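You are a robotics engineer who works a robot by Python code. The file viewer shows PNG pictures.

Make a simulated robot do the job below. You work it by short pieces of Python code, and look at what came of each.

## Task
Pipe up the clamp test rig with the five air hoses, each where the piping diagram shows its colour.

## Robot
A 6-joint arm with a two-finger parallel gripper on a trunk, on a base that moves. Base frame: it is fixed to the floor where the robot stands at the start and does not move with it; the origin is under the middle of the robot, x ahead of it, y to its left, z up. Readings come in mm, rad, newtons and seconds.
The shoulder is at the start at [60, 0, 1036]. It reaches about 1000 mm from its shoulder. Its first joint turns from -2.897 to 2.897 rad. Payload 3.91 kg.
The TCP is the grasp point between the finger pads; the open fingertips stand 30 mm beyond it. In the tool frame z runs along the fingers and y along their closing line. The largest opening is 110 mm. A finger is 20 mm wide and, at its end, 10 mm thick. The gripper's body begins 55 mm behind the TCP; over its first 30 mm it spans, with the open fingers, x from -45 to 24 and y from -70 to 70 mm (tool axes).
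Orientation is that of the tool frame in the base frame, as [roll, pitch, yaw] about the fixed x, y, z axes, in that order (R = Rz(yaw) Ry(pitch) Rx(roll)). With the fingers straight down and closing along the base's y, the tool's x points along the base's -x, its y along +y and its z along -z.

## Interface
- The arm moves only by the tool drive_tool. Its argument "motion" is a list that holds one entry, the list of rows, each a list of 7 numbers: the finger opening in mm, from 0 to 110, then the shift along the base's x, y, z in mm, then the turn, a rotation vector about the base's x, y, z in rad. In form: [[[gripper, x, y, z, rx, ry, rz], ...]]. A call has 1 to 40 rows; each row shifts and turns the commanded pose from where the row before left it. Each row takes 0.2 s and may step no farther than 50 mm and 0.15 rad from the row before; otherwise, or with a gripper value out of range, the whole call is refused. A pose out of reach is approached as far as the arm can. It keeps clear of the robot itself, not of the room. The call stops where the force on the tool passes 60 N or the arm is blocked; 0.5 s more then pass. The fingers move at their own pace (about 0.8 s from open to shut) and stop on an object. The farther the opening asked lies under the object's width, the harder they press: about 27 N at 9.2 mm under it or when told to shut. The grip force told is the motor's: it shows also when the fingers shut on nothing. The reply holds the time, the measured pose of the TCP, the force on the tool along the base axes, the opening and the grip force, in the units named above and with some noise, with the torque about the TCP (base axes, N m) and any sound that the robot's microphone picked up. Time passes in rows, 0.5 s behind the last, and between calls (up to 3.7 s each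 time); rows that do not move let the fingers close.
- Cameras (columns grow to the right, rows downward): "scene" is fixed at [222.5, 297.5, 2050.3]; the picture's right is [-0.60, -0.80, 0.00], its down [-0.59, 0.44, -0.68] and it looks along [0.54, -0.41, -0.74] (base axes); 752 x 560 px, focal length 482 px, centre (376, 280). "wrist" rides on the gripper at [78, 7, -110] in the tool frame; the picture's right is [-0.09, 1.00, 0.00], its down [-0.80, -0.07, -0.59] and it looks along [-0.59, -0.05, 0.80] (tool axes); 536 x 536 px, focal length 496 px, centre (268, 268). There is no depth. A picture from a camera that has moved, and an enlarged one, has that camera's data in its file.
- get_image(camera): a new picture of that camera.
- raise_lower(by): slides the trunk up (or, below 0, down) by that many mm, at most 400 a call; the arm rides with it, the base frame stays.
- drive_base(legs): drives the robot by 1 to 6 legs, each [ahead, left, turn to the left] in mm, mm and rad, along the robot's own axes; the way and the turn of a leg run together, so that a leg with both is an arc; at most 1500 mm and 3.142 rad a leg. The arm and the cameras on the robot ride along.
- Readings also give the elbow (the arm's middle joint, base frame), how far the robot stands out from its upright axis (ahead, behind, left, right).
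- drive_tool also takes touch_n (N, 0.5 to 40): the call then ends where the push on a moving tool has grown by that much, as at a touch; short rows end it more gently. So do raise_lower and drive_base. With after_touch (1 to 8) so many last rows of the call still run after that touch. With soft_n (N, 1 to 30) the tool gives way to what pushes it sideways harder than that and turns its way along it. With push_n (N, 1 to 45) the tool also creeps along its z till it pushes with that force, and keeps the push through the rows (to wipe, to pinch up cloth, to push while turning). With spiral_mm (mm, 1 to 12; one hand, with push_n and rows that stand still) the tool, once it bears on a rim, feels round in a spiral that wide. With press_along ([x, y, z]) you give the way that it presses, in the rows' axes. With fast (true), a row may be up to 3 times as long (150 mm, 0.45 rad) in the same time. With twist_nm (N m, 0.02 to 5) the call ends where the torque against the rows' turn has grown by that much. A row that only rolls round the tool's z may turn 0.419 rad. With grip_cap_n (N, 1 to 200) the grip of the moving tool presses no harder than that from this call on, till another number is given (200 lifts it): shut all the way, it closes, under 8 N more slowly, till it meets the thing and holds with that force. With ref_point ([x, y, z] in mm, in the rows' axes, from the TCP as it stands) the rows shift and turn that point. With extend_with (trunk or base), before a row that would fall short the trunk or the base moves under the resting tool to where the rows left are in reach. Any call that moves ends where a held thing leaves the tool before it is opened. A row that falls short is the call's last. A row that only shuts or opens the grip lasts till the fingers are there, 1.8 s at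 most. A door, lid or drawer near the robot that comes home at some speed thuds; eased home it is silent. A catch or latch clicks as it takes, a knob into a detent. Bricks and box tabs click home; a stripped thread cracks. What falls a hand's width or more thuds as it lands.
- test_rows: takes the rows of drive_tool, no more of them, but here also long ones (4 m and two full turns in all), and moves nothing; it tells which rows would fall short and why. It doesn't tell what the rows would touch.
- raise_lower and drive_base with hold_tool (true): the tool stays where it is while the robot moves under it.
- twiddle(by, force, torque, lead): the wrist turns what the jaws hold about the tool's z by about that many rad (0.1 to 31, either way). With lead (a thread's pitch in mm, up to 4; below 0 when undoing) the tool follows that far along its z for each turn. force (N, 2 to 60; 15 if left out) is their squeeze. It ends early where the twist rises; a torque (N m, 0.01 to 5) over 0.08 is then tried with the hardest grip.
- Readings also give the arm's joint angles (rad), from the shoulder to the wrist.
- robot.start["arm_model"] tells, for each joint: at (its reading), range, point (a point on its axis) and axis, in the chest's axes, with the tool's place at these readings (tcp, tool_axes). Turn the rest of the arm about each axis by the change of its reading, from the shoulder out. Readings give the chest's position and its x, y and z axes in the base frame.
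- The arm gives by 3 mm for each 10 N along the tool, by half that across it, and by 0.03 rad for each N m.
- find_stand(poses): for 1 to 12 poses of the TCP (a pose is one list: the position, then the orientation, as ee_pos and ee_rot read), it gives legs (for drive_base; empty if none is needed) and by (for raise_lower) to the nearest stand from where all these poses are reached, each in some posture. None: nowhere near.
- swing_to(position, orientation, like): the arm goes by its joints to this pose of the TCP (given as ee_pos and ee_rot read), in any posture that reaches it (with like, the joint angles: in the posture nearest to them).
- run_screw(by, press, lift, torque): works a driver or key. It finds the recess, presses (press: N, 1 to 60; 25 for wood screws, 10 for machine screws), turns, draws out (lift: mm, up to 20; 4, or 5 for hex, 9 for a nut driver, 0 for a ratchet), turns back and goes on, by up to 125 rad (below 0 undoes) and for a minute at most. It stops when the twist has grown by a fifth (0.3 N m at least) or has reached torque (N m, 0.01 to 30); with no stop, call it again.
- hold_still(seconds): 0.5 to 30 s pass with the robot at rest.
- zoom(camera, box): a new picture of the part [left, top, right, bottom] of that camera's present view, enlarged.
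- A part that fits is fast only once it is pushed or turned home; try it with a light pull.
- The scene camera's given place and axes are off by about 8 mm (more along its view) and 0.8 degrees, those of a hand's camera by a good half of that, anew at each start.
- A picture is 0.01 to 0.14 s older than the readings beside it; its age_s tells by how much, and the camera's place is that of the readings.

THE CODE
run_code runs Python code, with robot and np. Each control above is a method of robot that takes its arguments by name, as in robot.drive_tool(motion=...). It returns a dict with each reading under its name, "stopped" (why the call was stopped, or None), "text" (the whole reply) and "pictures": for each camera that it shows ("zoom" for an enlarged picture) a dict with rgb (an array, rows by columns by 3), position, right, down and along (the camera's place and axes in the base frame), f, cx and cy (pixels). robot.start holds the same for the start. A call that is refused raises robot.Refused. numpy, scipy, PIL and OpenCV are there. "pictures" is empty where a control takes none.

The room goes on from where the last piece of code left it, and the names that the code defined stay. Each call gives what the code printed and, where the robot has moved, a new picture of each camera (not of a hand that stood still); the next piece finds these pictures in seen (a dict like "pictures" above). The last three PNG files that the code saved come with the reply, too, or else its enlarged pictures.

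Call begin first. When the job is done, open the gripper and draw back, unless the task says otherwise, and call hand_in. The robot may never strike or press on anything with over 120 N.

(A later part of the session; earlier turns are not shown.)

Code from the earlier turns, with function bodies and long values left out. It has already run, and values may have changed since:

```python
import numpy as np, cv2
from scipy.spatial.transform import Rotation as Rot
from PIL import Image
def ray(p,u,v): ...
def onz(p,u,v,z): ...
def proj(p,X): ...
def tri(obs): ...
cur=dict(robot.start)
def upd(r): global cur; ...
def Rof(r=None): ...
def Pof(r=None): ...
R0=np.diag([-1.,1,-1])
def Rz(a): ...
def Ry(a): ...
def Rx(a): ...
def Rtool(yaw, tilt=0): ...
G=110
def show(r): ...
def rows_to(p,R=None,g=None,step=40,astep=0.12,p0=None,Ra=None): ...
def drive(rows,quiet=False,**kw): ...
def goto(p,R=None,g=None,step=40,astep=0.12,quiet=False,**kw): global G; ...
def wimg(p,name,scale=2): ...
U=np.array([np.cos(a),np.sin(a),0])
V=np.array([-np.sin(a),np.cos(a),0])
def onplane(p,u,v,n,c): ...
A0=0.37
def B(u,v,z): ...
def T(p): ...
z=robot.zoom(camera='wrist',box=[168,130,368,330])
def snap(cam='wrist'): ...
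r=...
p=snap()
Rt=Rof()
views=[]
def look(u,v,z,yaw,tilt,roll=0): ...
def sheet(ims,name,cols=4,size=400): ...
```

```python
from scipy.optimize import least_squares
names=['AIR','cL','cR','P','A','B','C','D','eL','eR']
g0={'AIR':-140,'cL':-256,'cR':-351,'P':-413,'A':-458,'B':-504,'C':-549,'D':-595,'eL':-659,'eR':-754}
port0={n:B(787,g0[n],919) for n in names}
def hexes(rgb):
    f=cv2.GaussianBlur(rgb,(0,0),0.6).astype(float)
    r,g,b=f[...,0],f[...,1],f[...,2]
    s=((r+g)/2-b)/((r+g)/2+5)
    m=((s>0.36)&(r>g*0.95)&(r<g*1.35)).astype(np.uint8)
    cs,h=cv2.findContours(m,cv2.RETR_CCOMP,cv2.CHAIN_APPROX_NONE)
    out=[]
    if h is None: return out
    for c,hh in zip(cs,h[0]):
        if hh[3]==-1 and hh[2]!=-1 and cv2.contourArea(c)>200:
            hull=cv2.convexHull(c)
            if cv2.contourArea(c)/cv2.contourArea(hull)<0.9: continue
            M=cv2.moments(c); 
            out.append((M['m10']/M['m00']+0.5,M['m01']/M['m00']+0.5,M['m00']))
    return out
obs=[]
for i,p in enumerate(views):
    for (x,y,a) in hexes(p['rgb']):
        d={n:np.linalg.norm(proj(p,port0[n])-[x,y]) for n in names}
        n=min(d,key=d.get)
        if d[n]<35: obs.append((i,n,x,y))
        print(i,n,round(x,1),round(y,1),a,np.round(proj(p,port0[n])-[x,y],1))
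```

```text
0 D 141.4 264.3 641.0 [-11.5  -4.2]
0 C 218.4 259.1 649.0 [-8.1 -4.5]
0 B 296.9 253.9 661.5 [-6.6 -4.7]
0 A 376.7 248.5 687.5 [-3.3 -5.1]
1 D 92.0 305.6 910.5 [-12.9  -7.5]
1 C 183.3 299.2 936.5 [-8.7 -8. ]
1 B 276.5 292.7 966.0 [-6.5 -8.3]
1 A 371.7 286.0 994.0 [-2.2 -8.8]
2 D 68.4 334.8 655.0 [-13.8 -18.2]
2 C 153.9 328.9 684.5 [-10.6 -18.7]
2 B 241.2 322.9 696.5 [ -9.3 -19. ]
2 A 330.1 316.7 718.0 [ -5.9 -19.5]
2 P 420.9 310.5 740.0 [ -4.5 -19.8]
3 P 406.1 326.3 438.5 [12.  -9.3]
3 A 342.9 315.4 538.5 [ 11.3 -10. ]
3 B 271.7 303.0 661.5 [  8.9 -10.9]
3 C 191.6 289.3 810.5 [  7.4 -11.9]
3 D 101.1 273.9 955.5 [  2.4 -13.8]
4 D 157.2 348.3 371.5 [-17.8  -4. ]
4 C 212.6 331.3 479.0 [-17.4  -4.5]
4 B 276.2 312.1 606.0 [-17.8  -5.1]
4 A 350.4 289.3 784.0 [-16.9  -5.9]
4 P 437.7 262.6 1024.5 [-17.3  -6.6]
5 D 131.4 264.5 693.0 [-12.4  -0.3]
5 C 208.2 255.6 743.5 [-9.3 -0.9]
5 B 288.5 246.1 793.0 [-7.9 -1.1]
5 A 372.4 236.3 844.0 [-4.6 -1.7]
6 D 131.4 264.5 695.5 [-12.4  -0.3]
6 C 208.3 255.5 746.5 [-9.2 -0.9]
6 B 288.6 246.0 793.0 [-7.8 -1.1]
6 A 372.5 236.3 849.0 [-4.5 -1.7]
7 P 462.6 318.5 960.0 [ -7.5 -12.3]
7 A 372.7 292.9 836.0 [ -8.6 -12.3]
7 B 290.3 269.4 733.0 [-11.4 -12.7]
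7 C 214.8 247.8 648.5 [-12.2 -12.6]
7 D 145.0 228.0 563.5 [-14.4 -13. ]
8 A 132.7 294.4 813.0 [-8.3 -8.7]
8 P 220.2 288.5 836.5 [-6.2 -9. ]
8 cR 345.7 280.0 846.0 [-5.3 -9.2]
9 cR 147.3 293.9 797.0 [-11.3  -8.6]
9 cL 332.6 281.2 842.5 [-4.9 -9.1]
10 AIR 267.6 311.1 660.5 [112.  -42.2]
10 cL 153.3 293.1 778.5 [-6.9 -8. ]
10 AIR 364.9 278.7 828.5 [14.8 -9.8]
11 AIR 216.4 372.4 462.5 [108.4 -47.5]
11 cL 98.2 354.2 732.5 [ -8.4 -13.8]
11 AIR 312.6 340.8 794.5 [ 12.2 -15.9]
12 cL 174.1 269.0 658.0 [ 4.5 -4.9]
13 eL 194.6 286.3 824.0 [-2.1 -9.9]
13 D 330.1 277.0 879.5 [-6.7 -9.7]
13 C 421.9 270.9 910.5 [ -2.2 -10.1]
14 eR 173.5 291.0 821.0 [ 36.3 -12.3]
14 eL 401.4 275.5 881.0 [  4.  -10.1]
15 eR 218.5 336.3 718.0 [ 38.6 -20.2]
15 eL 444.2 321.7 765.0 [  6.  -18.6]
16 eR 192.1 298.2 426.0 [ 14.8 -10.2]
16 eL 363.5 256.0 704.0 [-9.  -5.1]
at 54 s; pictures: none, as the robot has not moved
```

```python
port0['eR']=B(782,-773,922);port0['AIR']=B(782,-146,922)
obs=[]
for i,p in enumerate(views):
    for (x,y,a) in hexes(p['rgb']):
        d={n:np.linalg.norm(proj(p,port0[n])-[x,y]) for n in names}
        n=min(d,key=d.get)
        if d[n]<35: obs.append((i,n,x,y))
def corr(p,c):
    # c: camera-frame correction (rot 3, trans 3, focal scale)
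    M=np.stack([p['right'],p['down'],p['along']],1)
    u_,s_,vt=np.linalg.svd(M);M=u_@vt
    M2=M@Rot.from_rotvec(c[:3]).as_matrix()
    q=dict(p);q['position']=np.array(p['position'])+M@c[3:6];q['right'],q['down'],q['along']=M2.T
    q['f']=p['f']*(1+c[6])
    return q
def res(x,prior=True,fs=1e-4):
    c=x[:7];P=x[7:].reshape(-1,3);out=[]
    cv=[corr(p,c) for p in views]
    for i,n,a,b in obs: out+=list(proj(cv[i],P[names.index(n)])-[a,b])
    if prior: out+=list(c[:3]/0.01*0.5)+list(c[3:6]/5*0.5)+[c[6]/fs*0.5]
    return np.array(out)
x0=np.concatenate([np.zeros(7)]+[port0[n] for n in names])
for fs in (0.02,1e-5):
    s=least_squares(res,x0,kwargs=dict(fs=fs),x_scale='jac')
    print(s.x[:7]*[1000,1000,1000,1,1,1,1000],np.sqrt(np.mean(res(s.x,False)**2)))
    cov=np.linalg.inv(s.jac.T@s.jac)*0.25;print('sd',np.sqrt(np.diag(cov))[:10]*[1000,1000,1000,1,1,1,1000,1,1,1])
    for n,P in zip(names,s.x[7:].reshape(-1,3)): print(n,T(P))
rr=res(s.x,False).reshape(-1,2)
for i in range(len(views)):
    print(i,np.round([r for r,o in zip(rr,obs) if o[0]==i],1).tolist())
```

```text
[ 8.721 -4.239 -1.907  3.3   -1.568  7.624 11.195] 0.7412200326042895
sd [1.989 2.414 0.917 0.729 0.576 2.296 9.114 1.502 0.799 1.13 ]
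AIR [ 801.307 -144.52   911.141]
cL [ 800.578 -252.108  911.722]
cR [ 803.332 -346.053  910.856]
P [ 802.464 -409.121  911.635]
A [ 802.111 -454.143  911.697]
B [ 802.36  -499.198  911.603]
C [ 802.763 -544.409  911.392]
D [ 802.645 -589.444  911.535]
eL [ 803.771 -658.097  910.735]
eR [ 804.087 -772.892  910.622]
[ 9.018 -3.794 -1.898  3.166 -1.549 10.423  0.   ] 0.7409509979479991
sd [1.975 2.388 0.917 0.714 0.571 0.267 0.01  1.501 0.802 1.13 ]
AIR [ 801.267 -144.534  911.124]
cL [ 800.616 -252.134  911.658]
cR [ 803.312 -346.063  910.829]
P [ 802.264 -409.141  911.723]
A [ 802.053 -454.129  911.688]
B [ 802.359 -499.197  911.563]
C [ 802.74  -544.431  911.363]
D [ 802.52  -589.449  911.558]
eL [ 803.812 -658.085  910.675]
eR [ 803.944 -772.876  910.675]
0 [[-0.8, 1.8], [-0.9, 1.8], [-0.9, 1.8], [-0.9, 1.8]]
1 [[1.0, 1.3], [0.8, 1.3], [0.8, 1.4], [0.8, 1.4]]
2 [[-0.6, -0.5], [-0.8, -0.3], [-1.0, -0.5], [-1.1, -0.5], [-1.4, -0.1]]
3 [[0.9, -0.1], [1.0, -0.7], [0.8, -0.9], [0.3, -1.4], [0.0, -2.0]]
4 [[0.0, -0.4], [0.2, -0.5], [0.4, -0.9], [0.2, -0.9], [0.5, -0.8]]
5 [[-0.2, -0.5], [-0.2, -0.8], [-0.1, -0.7], [-0.2, -0.7]]
6 [[-0.1, -0.5], [-0.1, -0.8], [-0.1, -0.6], [-0.1, -0.7]]
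7 [[-0.4, 0.5], [-0.1, 0.2], [0.0, 0.3], [0.1, 0.3], [0.2, 0.3]]
8 [[0.3, 0.1], [0.3, 0.5], [0.0, 0.2]]
9 [[-0.0, -0.2], [-1.1, -0.9]]
10 [[0.4, -0.4], [0.5, -0.5]]
11 [[-0.2, 0.5], [-0.5, 0.5]]
12 [[0.9, 1.1]]
13 [[-0.1, -0.1], [0.5, 0.4], [0.5, 0.4]]
14 [[-0.8, 0.1], [-1.1, 0.5]]
15 [[0.7, -0.0], [1.0, 0.0]]
16 [[0.2, -0.1], [0.1, -0.6]]
at 54 s; pictures: none, as the robot has not moved
```

```python
CC=s.x[:7].copy()
port={n:P.copy() for n,P in zip(names,s.x[7:].reshape(-1,3))}
def csnap():
    p=corr(snap(),CC); p['ee_pos']=Pof(); p['R']=Rof(); return p
def czoom(box):
    p=corr(robot.zoom(camera='wrist',box=[int(b) for b in box])['pictures']['zoom'],CC); return p
sv=[]
for a in [(600,-720,1020,0,-0.3),(600,-480,1020,0,-0.3),(600,-250,1020,0,-0.3),(430,-250,1020,0,-0.3),(430,-760,1020,0,-0.3)]:
    goto(B(*a[:3]),Rtool(A0+a[3],a[4]),quiet=True); upd(robot.hold_still(seconds=0.5)); sv.append(csnap())
sheet([v['rgb'] for v in sv],'a.png',3,536)
```

```text
at 68 s; pictures: scene, wrist, a.png
```

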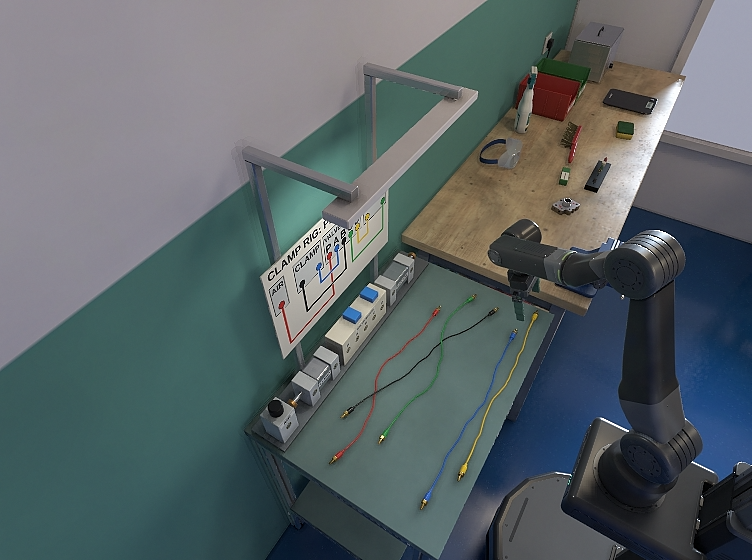

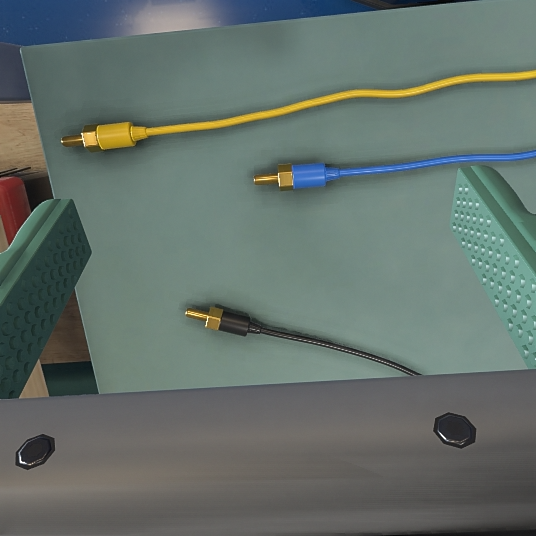

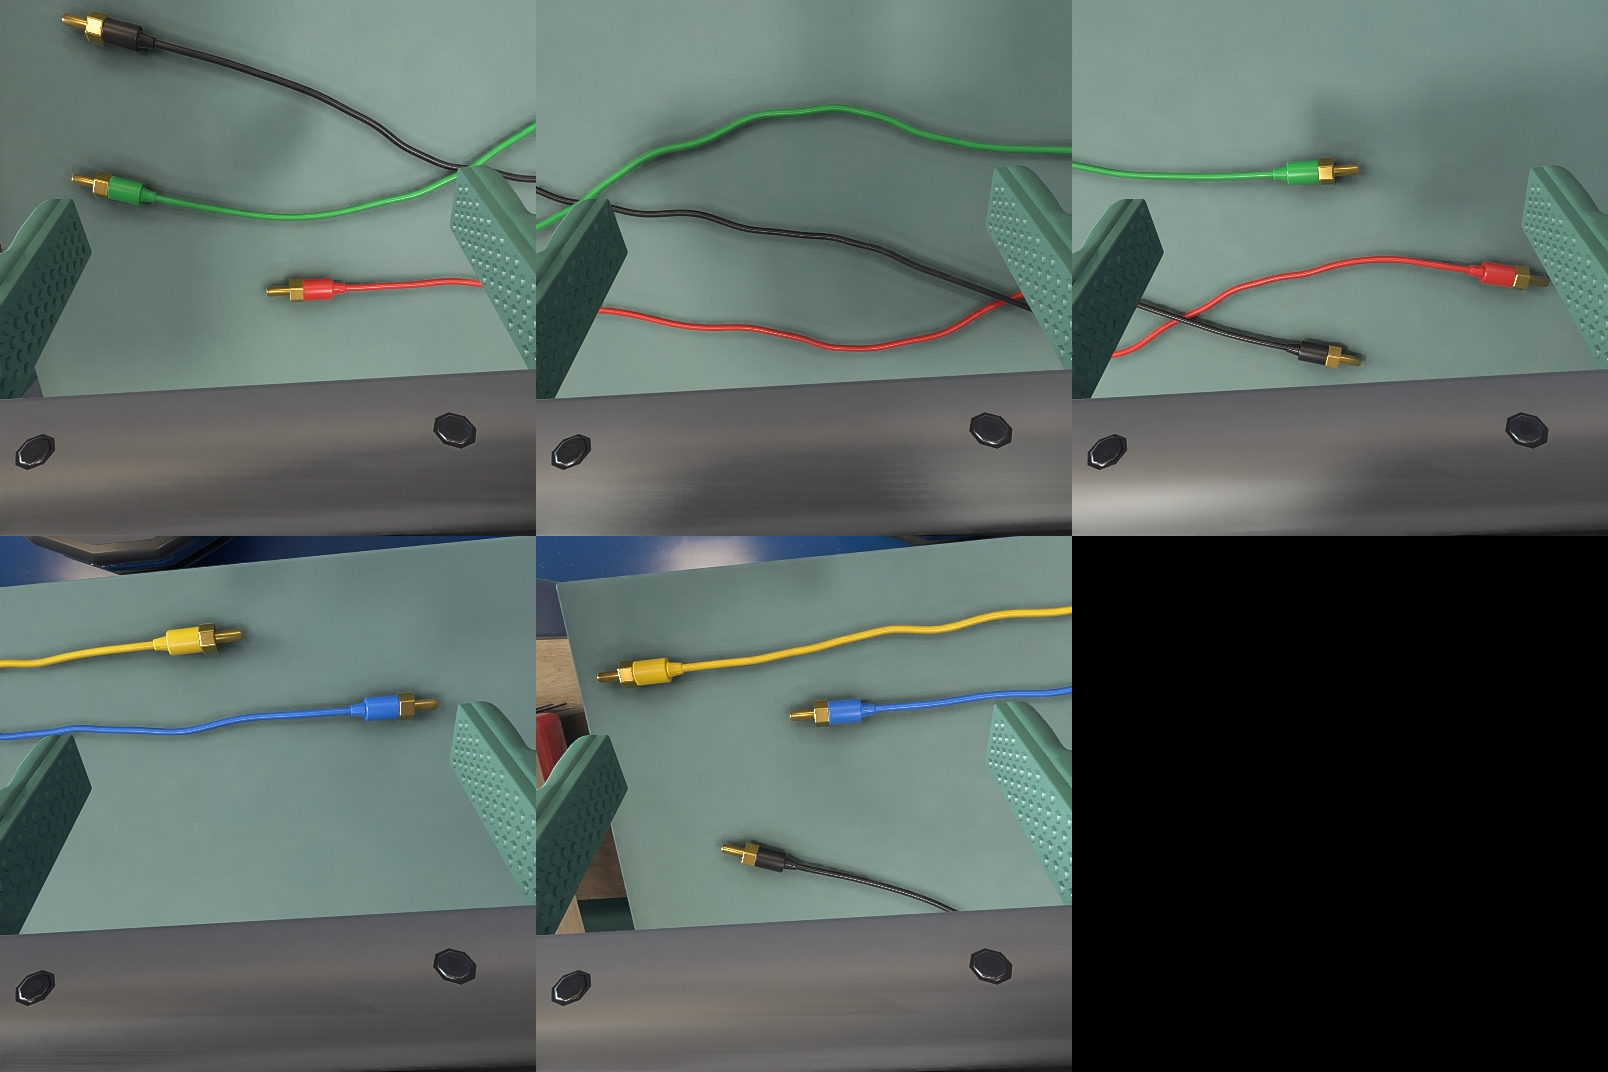

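```python
for a,b in [((62,18),(185,312)),((97,28),(214,319)),((140,39),(249,326))]:
    X,e=tri([(sv[0],*a),(sv[4],*b)]);print(T(X),e)
goto(B(590,-260,960),Rtool(A0,-0.35));upd(robot.hold_still(seconds=0.5))
p=csnap();print(proj(p,B(585,-265,875)))
c=proj(p,B(585,-265,875))
z=czoom([c[0]-90,c[1]-90,c[0]+90,c[1]+90])
```

```text
[ 510.421 -821.476  851.505] [array([ 0.92 , -0.265]), array([-0.734,  0.304])]
[ 516.745 -803.933  851.087] [array([ 1.12 , -0.348]), array([-0.906,  0.366])]
[ 523.889 -782.432  849.501] [array([ 1.086, -0.361]), array([-0.895,  0.341])]
t 71.8 pos [645.6, -27.5, 960.3] rot [3.135, -0.345, -2.765] F [0.1, 0.5, 0.4] T [0.03, -0.02, 0.0] open 110.4 gf 0.0 stop None
[249.677 198.636]
at 72 s; pictures: scene, wrist, 101_zoom.png
```

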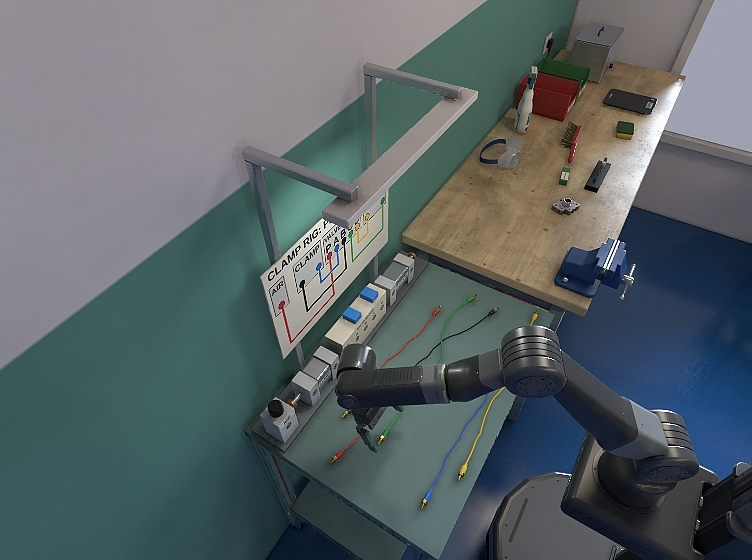

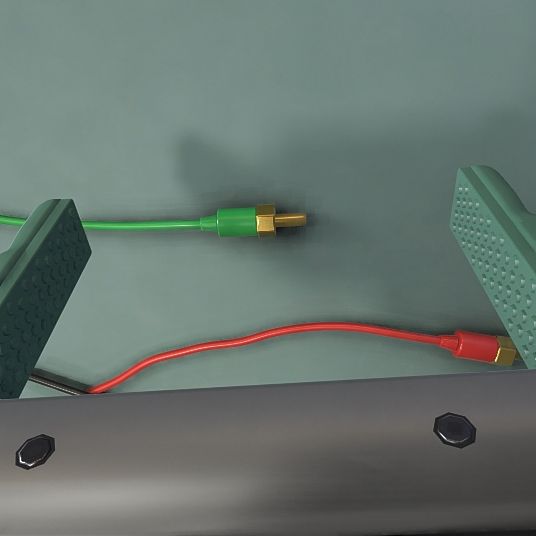

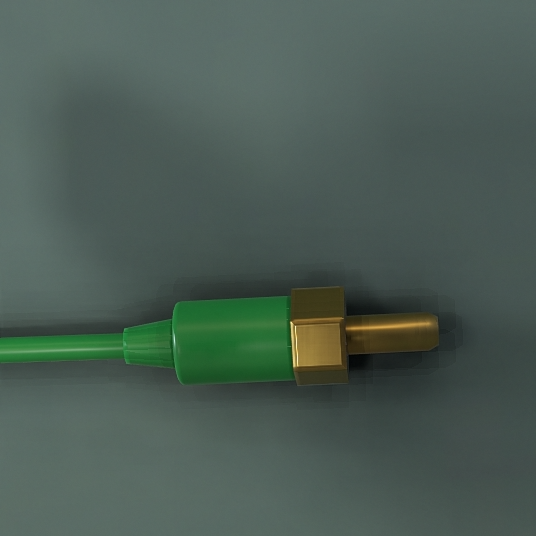

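```python
for a,b in [((286,170),(306,219)),((216,174),(217,223))]:
    X,e=tri([(sv[2],*a),(p,*b)]);print(T(X),e)
# black left plug in port views 9,10,12
for i,q in [(9,((1478-1280)*536/320,(362-320)*536/320)),(10,(70*536/320,(695-640)*536/320)),(12,((767-640)*536/320,(695-640)*536/320))]:
    print(q)
print(T(tri([(corr(views[9],CC),331.6,70.4),(corr(views[10],CC),117,92),(corr(views[12],CC),212.7,92),(sv[2],292,361)])[0]))
pg=p;zg=z
goto(B(510,-400,940),Rtool(A0,0),g=0)
r=goto(B(510,-400,860),None,step=5,touch_n=3)
print(T(Pof()))
r=goto(Pof()+[0,0,40],None)
```

```text
[ 597.238 -242.539  866.039] [array([ 0.878, -0.688]), array([-1.099,  0.83 ])]
[ 598.573 -283.2    850.999] [array([-0.032, -0.001]), array([0.039, 0.002])]
(331.65, 70.35)
(117.25, 92.125)
(212.725, 92.125)
[ 718.987 -249.111  857.048]
t 73.9 pos [619.8, -186.9, 938.7] rot [3.14, 0.002, -2.777] F [-0.1, -1.2, -0.4] T [0.01, 0.01, -0.03] open 0.0 gf 18.6 stop None
t 77.2 pos [620.5, -190.2, 880.5] rot [3.14, 0.0, -2.779] F [-0.2, 0.5, 0.3] T [0.0, -0.03, 0.01] open 0.0 gf 19.0 stop stopped in row 14: the force on the tool changed by as much as was asked; the commanded pose now lies on the row's line, as far along as the tool got
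[ 509.73  -401.711  880.5  ]
t 78.0 pos [621.2, -189.8, 920.1] rot [3.14, 0.0, -2.779] F [-0.2, 0.4, -0.7] T [-0.02, 0.02, -0.02] open 0.0 gf 18.8 stop None
at 78 s; pictures: scene, wrist
```

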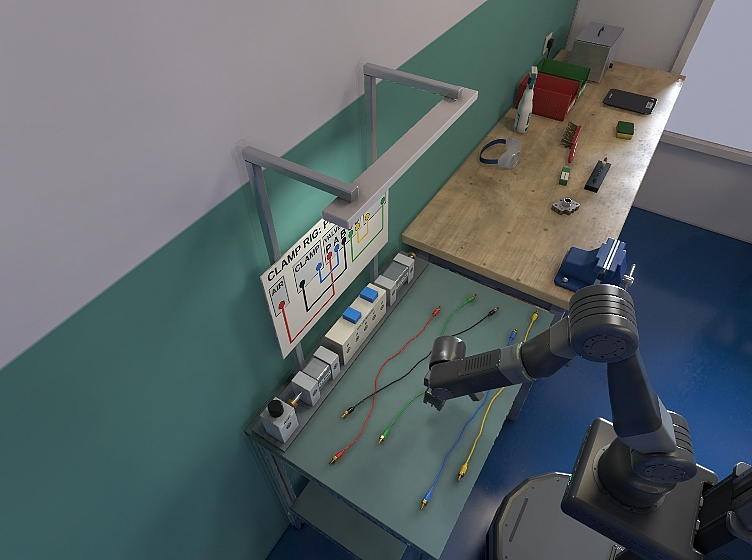

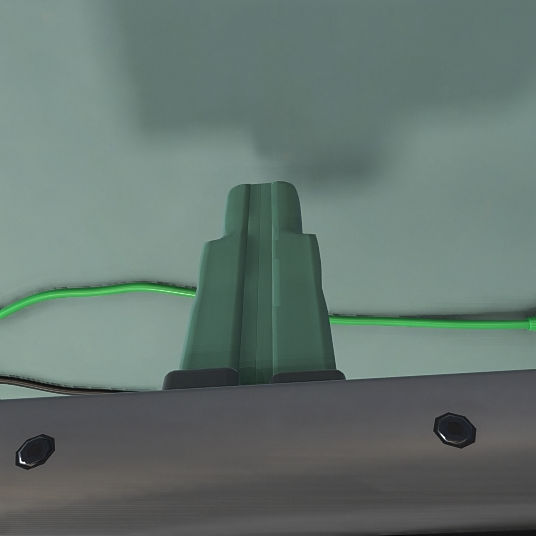

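```python
def toolcam(p,P=None,R=None):
    P=p['ee_pos'] if P is None else P;R=p['R'] if R is None else R
    q=dict(p);q['position']=R.T@(p['position']-P)
    for k in ('right','down','along'): q[k]=R.T@p[k]
    return q
# mean nominal mount
tc=[toolcam(v) for v in views]
NOM={k:np.mean([t[k] for t in tc],0) for k in ('position','right','down','along')};NOM.update(f=views[0]['f'],cx=268.,cy=268.)
print(NOM,np.std([t['position'] for t in tc],0))
for cam in (NOM,corr(NOM,CC)):
    print(cam['position'])
    for X in [(10,0,30),(10,-55,30),(-10,-55,30),(10,55,30),(-10,55,30)]: print(X,proj(cam,X))
goto(Pof()+[0,0,20],None,g=110); upd(robot.hold_still(seconds=0.5))
z1=robot.zoom(camera='wrist',box=[0,170,130,300]);z2=robot.zoom(camera='wrist',box=[406,140,536,270])
```

```text
{'position': array([  77.991,    7.66 , -109.753]), 'right': array([-0.088,  0.996, -0.   ]), 'down': array([-0.801, -0.071, -0.594]), 'along': array([-0.592, -0.052,  0.804]), 'f': 496.5, 'cx': 268.0, 'cy': 268.0} [0.934 0.61  0.614]
[  77.991    7.66  -109.753]
(10, 0, 30) [262.531 177.08 ]
(10, -55, 30) [ 88.158 191.159]
(-10, -55, 30) [106.054 244.009]
(10, 55, 30) [443.551 162.464]
(-10, 55, 30) [436.112 219.278]
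[  72.785   10.381 -100.449]
(10, 0, 30) [253.191 180.437]
(10, -55, 30) [ 67.086 195.255]
(-10, -55, 30) [ 87.568 251.475]
(10, 55, 30) [447.375 164.976]
(-10, 55, 30) [439.348 225.784]
t 79.2 pos [621.2, -189.4, 940.5] rot [-3.138, -0.003, -2.776] F [0.6, 0.2, 0.3] T [-0.02, -0.02, 0.0] open 110.1 gf 0.0 stop None
at 80 s; pictures: scene, wrist, 109_zoom.png, 110_zoom.png
```

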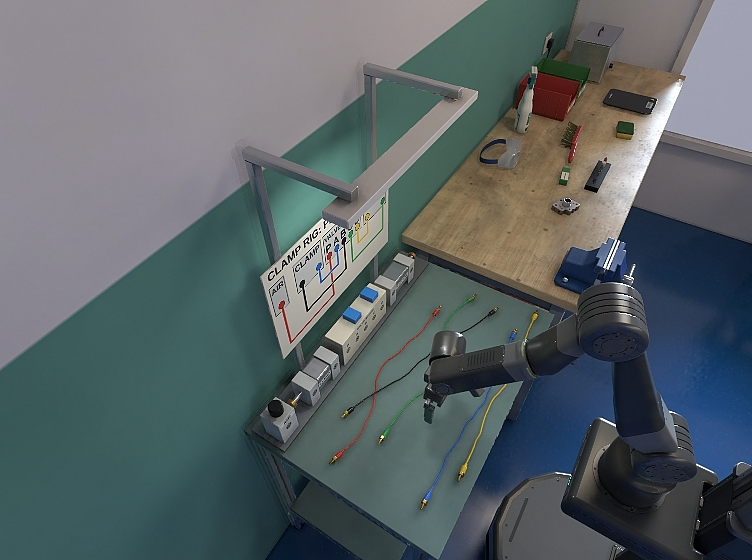

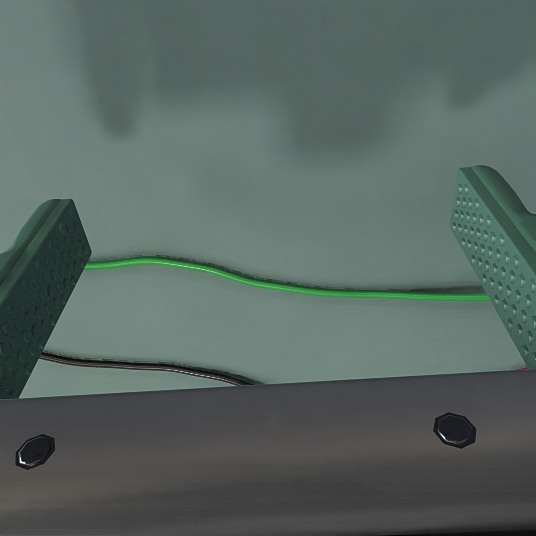

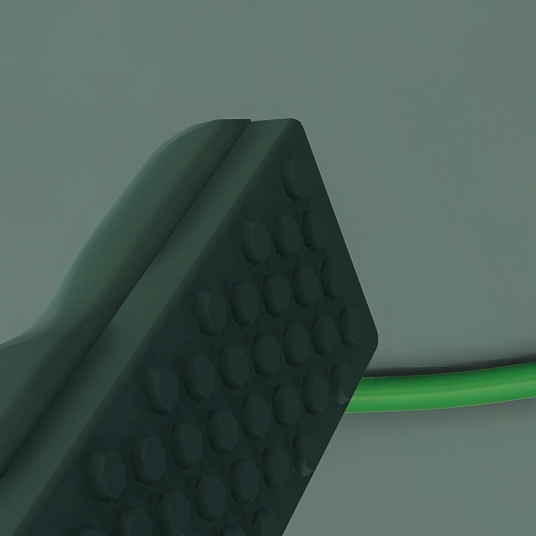

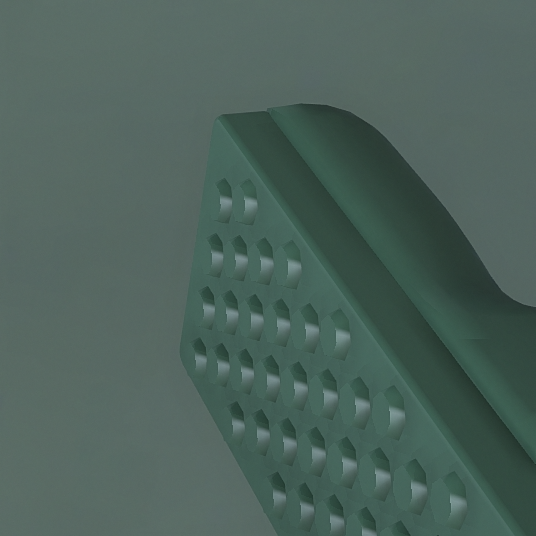

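```python
for t in tc: print(t['position'],t['right'],t['along'])
fing=[((10,-1),(72.8,198.4)),((-10,-1),(92.2,253.2)),((10,1),(458.6,167.6)),((-10,1),(449.4,226.1)),((10,0),(260,183))]
def res2(x,prior=True):
    out=list(res(x[:37],prior,1e-5))
    hw,wx,zt=x[37:40]
    cam=corr(NOM,x[:7])
    for (xx,sg),px in fing: out+=list((proj(cam,(xx/10*wx,sg*hw,zt))-px)*2)
    out+=[(hw-55.6)/0.5,(wx-10)/0.5,(zt-30)/0.5]
    return np.array(out)
s2=least_squares(res2,np.concatenate([s.x,[55.5,10,30]]),x_scale='jac')
print(s2.x[:7]*[1000,1000,1000,1,1,1,1000],s2.x[37:],np.sqrt(np.mean(res(s2.x[:37],False)**2)),res2(s2.x)[-13:])
for n,P in zip(names,s2.x[7:37].reshape(-1,3)): print(n,T(P))
```

```text
[  78.076    8.248 -110.028] [-0.088  0.996 -0.002] [-0.59  -0.05   0.806]
[  79.889    7.331 -109.02 ] [-0.089  0.996  0.002] [-0.591 -0.054  0.805]
[  77.936    8.769 -110.732] [-0.089  0.996 -0.   ] [-0.592 -0.053  0.804]
[  76.508    7.374 -109.893] [-0.089  0.996  0.001] [-0.592 -0.054  0.804]
[  79.202    7.702 -108.812] [-0.087  0.996  0.001] [-0.594 -0.053  0.803]
[  78.31     8.361 -110.425] [-0.088  0.996 -0.001] [-0.592 -0.052  0.804]
[  78.31     8.361 -110.425] [-0.088  0.996 -0.001] [-0.592 -0.052  0.804]
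[  77.15     8.397 -110.152] [-0.088  0.996  0.001] [-0.592 -0.053  0.804]
[  78.071    7.32  -109.554] [-0.087  0.996  0.   ] [-0.593 -0.052  0.803]
[  77.655    7.402 -109.805] [-0.087  0.996 -0.001] [-0.594 -0.051  0.803]
[  77.849    6.958 -109.235] [-0.088  0.996  0.   ] [-0.593 -0.053  0.804]
[  77.233    7.13  -110.393] [-0.089  0.996 -0.001] [-0.59  -0.052  0.805]
[  78.143    7.365 -110.196] [-0.089  0.996 -0.   ] [-0.59  -0.053  0.806]
[  76.326    7.4   -108.905] [-0.085  0.996 -0.001] [-0.59  -0.05   0.806]
[  77.502    7.202 -109.074] [-0.084  0.996 -0.003] [-0.592 -0.048  0.805]
[  77.996    6.546 -108.976] [-0.09   0.996  0.   ] [-0.593 -0.054  0.803]
[  79.697    8.346 -110.177] [-0.088  0.996 -0.001] [-0.592 -0.052  0.804]
[ 7.109  1.481 -0.655  0.062 -2.327 10.415 -0.   ] [55.727  9.74  29.897] 0.8232168885354032 [-1.153 -0.435 -0.83  -0.7   -1.284 -0.14  -0.481  0.843  2.649  0.311  0.255 -0.519 -0.205]
AIR [ 800.711 -146.328  911.051]
cL [ 800.136 -253.8    911.453]
cR [ 803.16  -347.784  910.419]
P [ 802.128 -410.743  911.536]
A [ 801.978 -455.793  911.368]
B [ 802.3   -500.929  911.226]
C [ 802.576 -546.126  911.044]
D [ 802.424 -591.104  911.154]
eL [ 803.681 -659.706  910.291]
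eR [ 804.164 -774.745  909.961]
at 80 s; pictures: none, as the robot has not moved
```

```python
for i in range(8):
    r=upd(robot.hold_still(seconds=2));p=snap();print(r['ee_pos'],r['ee_rot'],p['position'],p['along'],r['joint angles'],r['chest position'])
for d in [(1,0,0),(1,0,0),(1,0,0),(-1,0,0),(-1,0,0),(-1,0,0),(0,1,0),(0,1,0),(0,-1,0),(0,-1,0),(0,0,1),(0,0,1),(0,0,-1),(0,0,-1),(0,0,20),(0,0,-20)]:
    r=drive([[110,*d,0,0,0]],quiet=True);p=snap();print(d,r['ee_pos'],p['position'],np.array(r['ee_pos'])-p['position'])
```

```text
[621.1, -189.5, 940.4] [-3.138, -0.003, -2.777] [ 546.5 -209.7 1049.9] [ 0.571  0.16  -0.805] [-0.328, 0.656, 0.0, 1.583, 0.0, 0.904, 0.337] [161.6, -466.4, 1037.2]
[621.1, -189.5, 940.4] [-3.138, -0.003, -2.777] [ 546.5 -209.7 1049.9] [ 0.571  0.16  -0.805] [-0.328, 0.656, 0.0, 1.583, 0.0, 0.904, 0.337] [161.6, -466.4, 1037.2]
[621.1, -189.5, 940.4] [-3.138, -0.003, -2.777] [ 546.5 -209.7 1049.9] [ 0.571  0.16  -0.805] [-0.328, 0.656, 0.0, 1.583, 0.0, 0.904, 0.337] [161.6, -466.4, 1037.2]
[621.1, -189.5, 940.4] [-3.138, -0.003, -2.777] [ 546.5 -209.7 1049.9] [ 0.571  0.16  -0.805] [-0.328, 0.656, 0.0, 1.583, -0.002, 0.904, 0.337] [161.6, -466.4, 1037.2]
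[621.1, -189.5, 940.4] [-3.138, -0.003, -2.777] [ 546.5 -209.7 1049.9] [ 0.571  0.16  -0.805] [-0.328, 0.656, 0.0, 1.583, -0.002, 0.904, 0.337] [161.6, -466.4, 1037.2]
[621.1, -189.5, 940.4] [-3.138, -0.003, -2.777] [ 546.5 -209.7 1049.9] [ 0.571  0.16  -0.805] [-0.328, 0.656, 0.0, 1.583, 0.0, 0.904, 0.337] [161.6, -466.4, 1037.2]
[621.1, -189.5, 940.4] [-3.138, -0.003, -2.777] [ 546.5 -209.7 1049.9] [ 0.571  0.16  -0.805] [-0.328, 0.656, 0.0, 1.583, -0.002, 0.904, 0.337] [161.6, -466.4, 1037.2]
[621.1, -189.5, 940.4] [-3.138, -0.003, -2.777] [ 546.5 -209.7 1049.9] [ 0.571  0.16  -0.805] [-0.328, 0.656, 0.0, 1.583, 0.0, 0.904, 0.337] [161.6, -466.4, 1037.2]
(1, 0, 0) [621.1, -189.5, 940.5] [ 546.6 -209.7 1050. ] [  74.5   20.2 -109.5]
(1, 0, 0) [623.3, -188.7, 939.8] [ 547.9 -210.2 1050.2] [  75.4   21.5 -110.4]
(1, 0, 0) [624.3, -189.1, 940.0] [ 550.1 -209.  1049.7] [  74.2   19.9 -109.7]
(-1, 0, 0) [622.5, -189.4, 938.9] [ 547.6 -209.4 1050.4] [  74.9   20.  -111.5]
(-1, 0, 0) [621.2, -191.2, 940.8] [ 545.4 -210.5 1049.8] [  75.8   19.3 -109. ]
(-1, 0, 0) [621.4, -191.2, 940.8] [ 545.6 -210.4 1049.8] [  75.8   19.2 -109. ]
(0, 1, 0) [621.7, -188.6, 939.3] [ 545.7 -209.5 1048.5] [  76.    20.9 -109.2]
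(0, 1, 0) [619.1, -188.1, 938.4] [ 545.8 -207.6 1049.8] [  73.3   19.5 -111.4]
(0, -1, 0) [619.5, -187.7, 940.5] [ 544.9 -208.8 1049.7] [  74.6   21.1 -109.2]
(0, -1, 0) [620.8, -190.3, 940.4] [ 543.8 -210.7 1048.7] [  77.    20.4 -108.3]
(0, 0, 1) [621.5, -188.1, 940.1] [ 546.1 -209.6 1051. ] [  75.4   21.5 -110.9]
(0, 0, 1) [620.4, -190.4, 942.4] [ 545.2 -210.5 1051.6] [  75.2   20.1 -109.2]
(0, 0, -1) [621.4, -188.4, 938.8] [ 545.9 -209.6 1049.2] [  75.5   21.2 -110.4]
(0, 0, -1) [620.7, -188.8, 938.2] [ 544.9 -208.9 1049.2] [  75.8   20.1 -111. ]
(0, 0, 20) [619.6, -188.8, 958.6] [ 544.2 -209.1 1068.9] [  75.4   20.3 -110.3]
(0, 0, -20) [619.7, -189.5, 939.3] [ 546.3 -209.7 1048.5] [  73.4   20.2 -109.2]
at 103 s; pictures: scene, wrist
```

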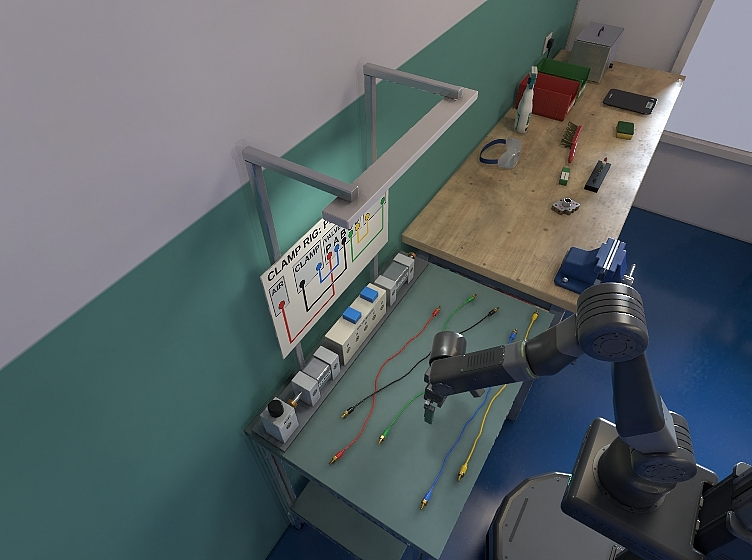

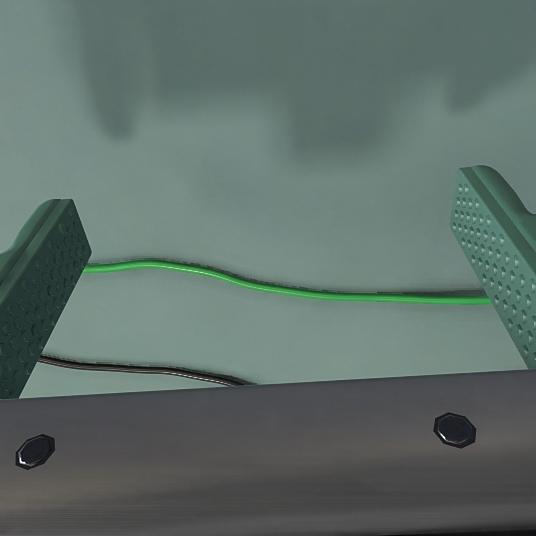

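```python
CC=s2.x[:7].copy()
port={n:P.copy() for n,P in zip(names,s2.x[7:37].reshape(-1,3))}
CAM=corr(NOM,CC)
AR=A0+0.0045
N=np.array([np.cos(AR),np.sin(AR),0]); L=np.array([-np.sin(AR),np.cos(AR),0]); Z=np.array([0,0,1.])
cmdP=Pof();cmdR=Rof()
def blend(k=0.35):
    global cmdP,cmdR
    e=Pof()-cmdP; er=Rot.from_matrix(Rof()@cmdR.T).as_rotvec()
    if np.linalg.norm(e)>5 or np.linalg.norm(er)>0.03: k=1
    cmdP=cmdP+k*e; cmdR=Rot.from_rotvec(k*er).as_matrix()@cmdR
def run(rows,quiet=False,k=0.35,**kw):
    global cmdP,cmdR
    for i in range(0,len(rows),40):
        ch=rows[i:i+40]
        r=upd(robot.drive_tool(motion=[ch],**kw))
        if r['stopped'] or 'push_n' in kw:
            cmdP=Pof();cmdR=Rof(); break
        for w in ch:
            cmdP=cmdP+np.array(w[1:4]);cmdR=Rot.from_rotvec(w[4:]).as_matrix()@cmdR
        if np.linalg.norm(Pof()-cmdP)>5: print('OFF',Pof()-cmdP,r['text'][:300])
        blend(k)
    if not quiet: showT(r)
    return r
def showT(r):
    print('t',r['clock'],'uvz',T(r['ee_pos']),'F',T(r['contact_force']),'Tq',T(r['ft_torque']),'open',r['opening'],'gf',r['gripper_force'],'stop',r['stopped'],[l for l in r['text'].split('\n') if 'sound' in l or 'click' in l or 'heard' in l])
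def mv(p=None,R=None,g=None,step=35,astep=0.12,quiet=False,k=0.35,**kw):
    global G
    if g is not None: G=g
    return run(rows_to(cmdP if p is None else p,R,G,step,astep,cmdP,cmdR),quiet,k,**kw)
mv(B(600,-200,1020),Rtool(A0,0.4)); pa=csnap()
mv(B(640,-330,1040),Rtool(A0+0.7,0.4)); pb=csnap()
mv(B(620,-480,1040),Rtool(A0,0.35)); pc=csnap()
sheet([pa['rgb'],pb['rgb'],pc['rgb']],'a.png',3,536)
```

```text
t 105.3 uvz [ 601.461 -199.498 1018.9  ] F [-0.238 -0.337  0.6  ] Tq [ 0.002 -0.022  0.01 ] open 110.1 gf 0.2 stop None []
t 106.9 uvz [ 641.85  -330.145 1040.8  ] F [-0.088 -0.502  0.1  ] Tq [ 0.019 -0.007  0.02 ] open 110.1 gf 0.1 stop None []
t 108.7 uvz [ 621.081 -479.652 1040.7  ] F [0.  0.  0.4] Tq [ 0.002 -0.022  0.   ] open 110.1 gf 0.0 stop None []
at 109 s; pictures: scene, wrist, a.png
```

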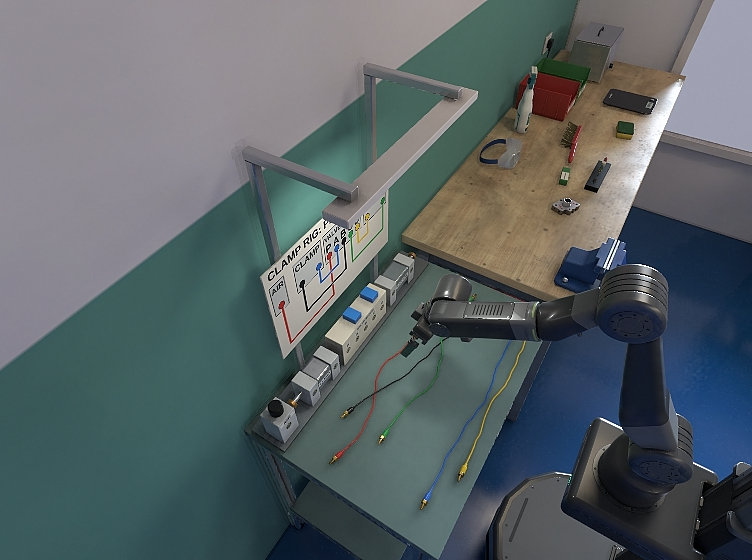

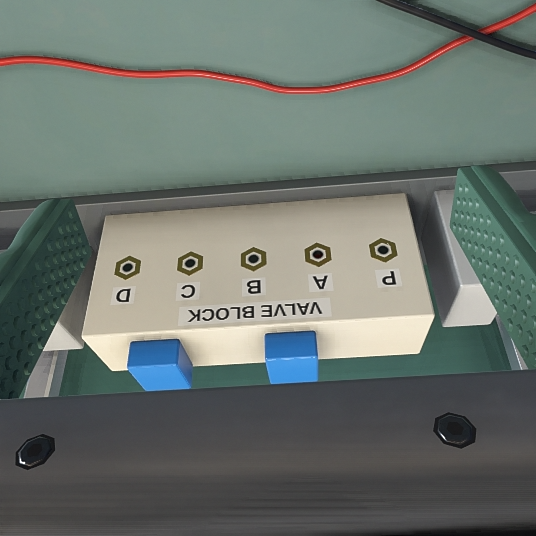

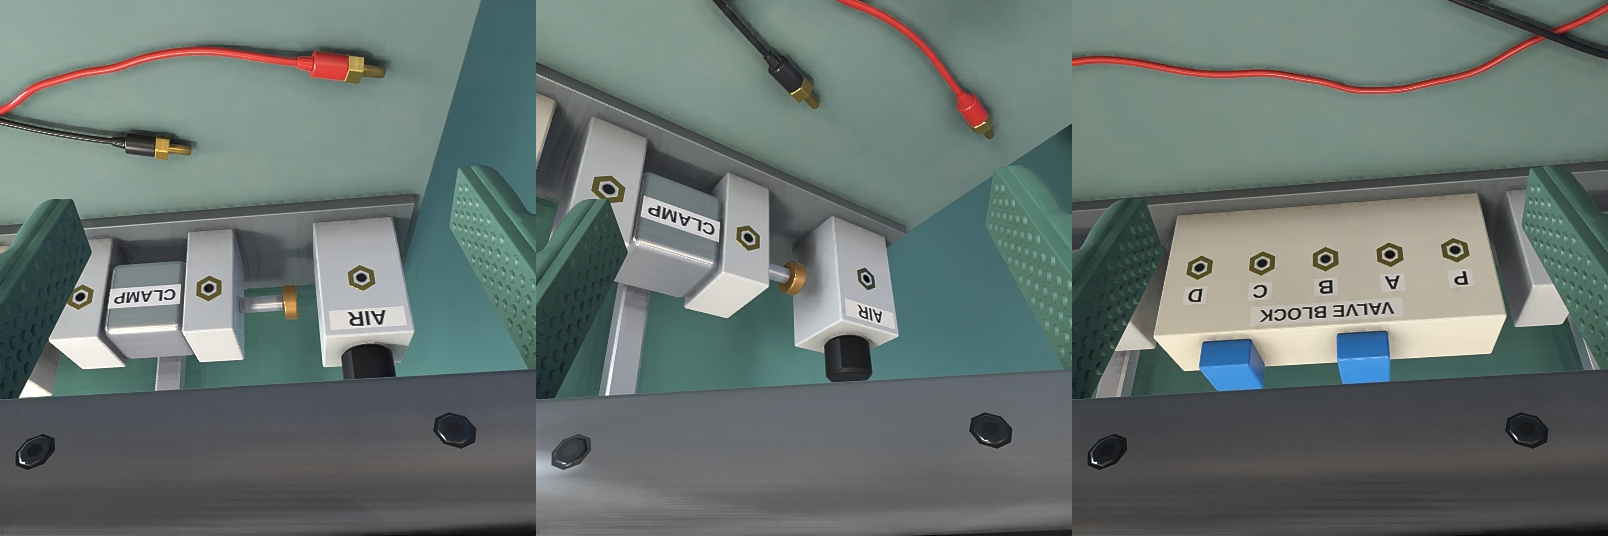

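```python
print('valve top',T(onplane(pc,83,335,U,802.5)),T(onplane(pc,433,315,U,802.5)))
print('air top',T(onplane(pa,322,340,U,801)),T(onplane(pa,413,332,U,801)))
print('clamp top',T(onplane(pa,183,332,U,801)))
for nm,pp,q in [('btn base',pc,(290,332)),('knob base',pb,(308,337))]:
    X=onz(pp,*q,965);print(nm,T(X))
    print(' top',T(onplane(pp,*((290,359) if nm[0]=='b' else (312,372)),U,X@U)))
print('plate edge',T(onz(pc,260,184,850)))
print('plugs',T(tri([(pa,191,151),(pb,815-536,105),(sv[2],292,361)])[0]),T(tri([(pa,386,73),(pb,991-536,137)])[0]))
ZP=857.0
def ortho(p,c,half=60,res=4,z=ZP):
    # top view, image right = -v, up = +u
    n=int(2*half*res);ii=(np.arange(n)+0.5)/res-half
    uu,vv=np.meshgrid(c[0]-ii,c[1]-ii,indexing='ij')
    X=uu[...,None]*U+vv[...,None]*V+z*Z-p['position']
    a=X@p['along'];mx=p['cx']+p['f']*(X@p['right'])/a-0.5;my=p['cy']+p['f']*(X@p['down'])/a-0.5
    return cv2.remap(p['rgb'],mx.astype(np.float32),my.astype(np.float32),cv2.INTER_CUBIC)
prof=[(14,3),(0,3),(0,7.3),(-8.5,7.3),(-8.5,6.5),(-26,6.5),(-26,4),(-34,2.6)]
def outline(h,th):
    d=np.array([np.cos(th),np.sin(th)]);n=np.array([-d[1],d[0]])
    return np.array([h+d*a+n*b for a,b in prof]+[h+d*a-n*b for a,b in prof[::-1]])
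def overlay(p,h,th,half=45,res=6):
    im=ortho(p,h,half,res).copy()
    pts=outline(np.array(h),th)
    px=np.stack([(h[1]-pts[:,1]+half)*res-0.5,(h[0]-pts[:,0]+half)*res-0.5],1)
    cv2.polylines(im,[np.round(px*16).astype(np.int32)],True,(255,255,255),1,cv2.LINE_AA,4)
    return im
def fgmask(im):
    f=cv2.GaussianBlur(im,(0,0),1).astype(float)+3
    s=f.sum(2);ch=f[...,:2]/s[...,None]
    med=np.median(ch.reshape(-1,2),0);d=np.linalg.norm(ch-med,axis=2)
    return np.clip((d-0.025)/0.025,0,1)
Image.fromarray(np.hstack([ortho(pg,(598,-265),60),(np.stack([fgmask(ortho(pg,(598,-265),60))]*3,2)*255).astype(np.uint8),ortho(pa,(719,-265),60),(np.stack([fgmask(ortho(pa,(719,-265),60))]*3,2)*255).astype(np.uint8)])).save('a.png')
```

```text
valve top [ 802.5   -614.718  961.066] [ 802.5   -386.987  962.318]
air top [ 801.    -177.128  956.053] [ 801.    -117.847  954.484]
clamp top [ 801.    -270.067  943.905]
btn base [ 808.751 -478.288  965.   ]
 top [ 808.751 -479.257  983.831]
knob base [ 807.961 -170.181  965.   ]
 top [ 807.961 -169.269  991.122]
plate edge [ 789.798 -494.076  850.   ]
plugs [ 723.469 -250.779  853.045] [ 677.055 -134.846  855.481]
at 109 s; pictures: a.png
```

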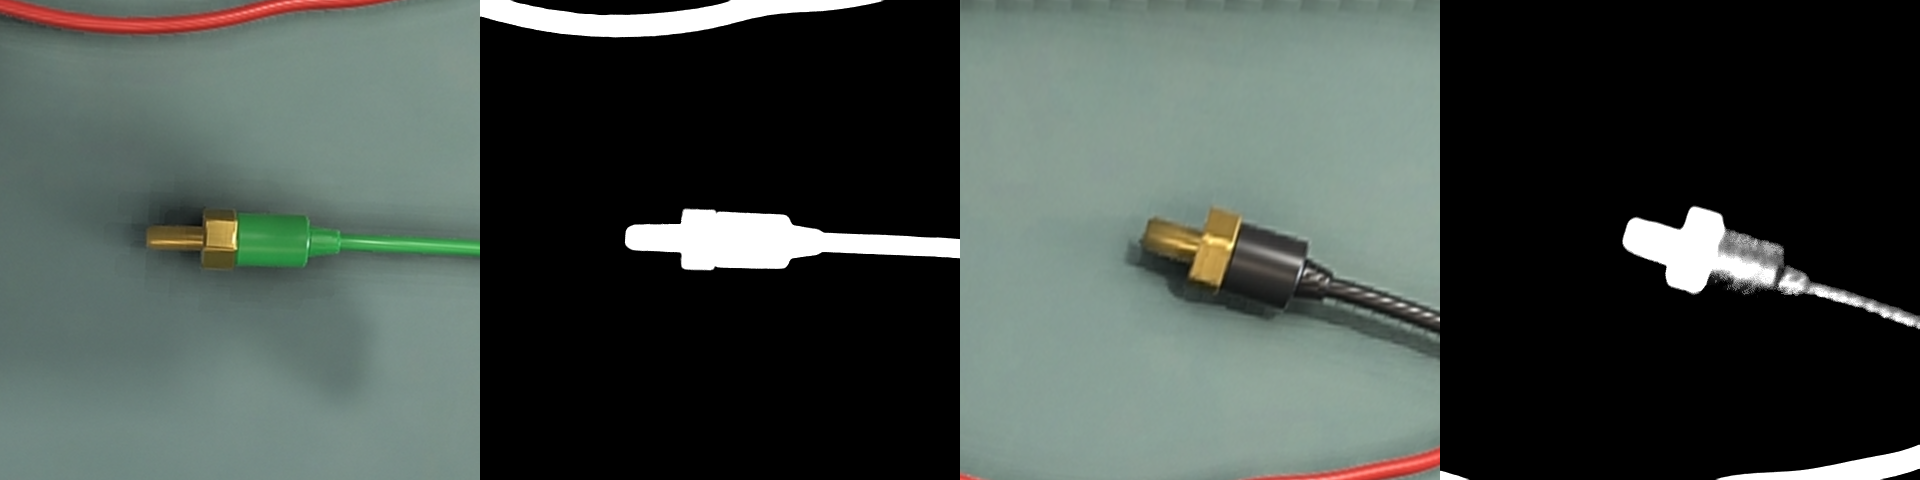

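```python
from scipy.optimize import minimize
from scipy.ndimage import map_coordinates
def tmpl():
    aa,bb=np.meshgrid(np.arange(-33,18,0.7),np.arange(-11,11.01,0.5),indexing='ij')
    r=np.where(aa>14,0,np.where(aa>0,3.1,np.where(aa>-8.5,7.4,np.where(aa>-26,6.6,4-(-26-aa)*0.175))))
    w=np.where(np.abs(bb)<r,1.,-1.)*(np.abs(bb)<r+3.5)
    k=w!=0
    return aa[k],bb[k],w[k]
TA,TB,TW=tmpl()
def fitplug(p,c,half=60,th0=None,z=None):
    res=4;im=ortho(p,c,half,res,ZP if z is None else z);m=fgmask(im)
    g=cv2.GaussianBlur(im,(0,0),1).astype(float)
    dark=np.clip((0.42-g.sum(2)/np.median(g.sum(2)))/0.1,0,1)*(g[...,1]<g[...,0]*1.12)
    m=np.maximum(m,dark)
    ms=cv2.GaussianBlur(m,(0,0),1.5)-0.5
    def sc(x,M=ms):
        d=np.array([np.cos(x[2]),np.sin(x[2])])
        u=x[0]+TA*d[0]-TB*d[1];v=x[1]+TA*d[1]+TB*d[0]
        return -np.mean(TW*map_coordinates(M,[(c[0]-u+half)*res-0.5,(c[1]-v+half)*res-0.5],order=1,cval=-0.5))*2
    dt=cv2.distanceTransform((m>0.5).astype(np.uint8),cv2.DIST_L2,5)/res
    yy,xx=np.nonzero((dt>4.5)&(dt<8.5));best=[]
    if len(yy)==0: yy,xx=np.nonzero(dt>dt.max()*0.8)
    rs=np.random.RandomState(0)
    for i in rs.choice(len(yy),min(25,len(yy)),replace=False):
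        u=c[0]+half-yy[i]/res;v=c[1]+half-xx[i]/res
        for th in (np.arange(0,6.28,0.2) if th0 is None else th0+np.arange(-0.6,0.61,0.15)):
            for o in (6,13,20):
                x=np.array([u+o*np.cos(th),v+o*np.sin(th),th]);best.append((sc(x),x))
    best.sort(key=lambda t:t[0]);out=[]
    for _,x in best[:4]:
        o=minimize(sc,x,method='Nelder-Mead',options=dict(initial_simplex=np.vstack([x,x+np.diag([2,2,0.1])]),xatol=0.005,fatol=1e-5));out.append((o.fun,o.x))
    out.sort(key=lambda t:t[0]);f,x=out[0]
    return x[:2],(x[2]+np.pi)%(2*np.pi)-np.pi,-f
def locate(c,z=965,th0=None,yaw=0,half=50):
    # camera nearly straight over (u,v)=c
    R=Rtool(A0+yaw,-0.35)
    campos=R@CAM['position']
    tgt=B(c[0],c[1],z);tgt[:2]-=campos[:2]; tgt-=12*np.array([np.cos(A0+yaw),np.sin(A0+yaw),0])
    mv(tgt,R,g=110,quiet=True)
    p=csnap();q=proj(p,B(c[0],c[1],ZP))
    h,th,f=fitplug(p,c,half,th0)
    print('plug',h,'th',round(th,3),'score',round(f,3),'px',q)
    Image.fromarray(overlay(p,h,th)).save('a.png')
    return h,th,p
h,th,p=locate((672,-150))
```

```text
OFF [  2.299 -17.901   5.9  ] clock: 111.2
ee_pos: [707.1, 86.7, 970.9]
ee_rot: [-3.138, -0.314, -2.771]
contact_force: [-0.6, 0.7, 0.9]
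ft_torque: [-0.01, -0.06, -0.01]
opening: 110.1
gripper_force: 0.1
joint angles: [-0.501, 1.37, 0.0, 0.044, 0.162, 1.998, 0.55]
elbow: [480.1, -130.1, 1170.7]
out of reach, approached as far as
plug [ 671.3   -150.308] th 1.33 score 0.886 px [323.66  148.881]
at 111 s; pictures: scene, wrist, a.png
```

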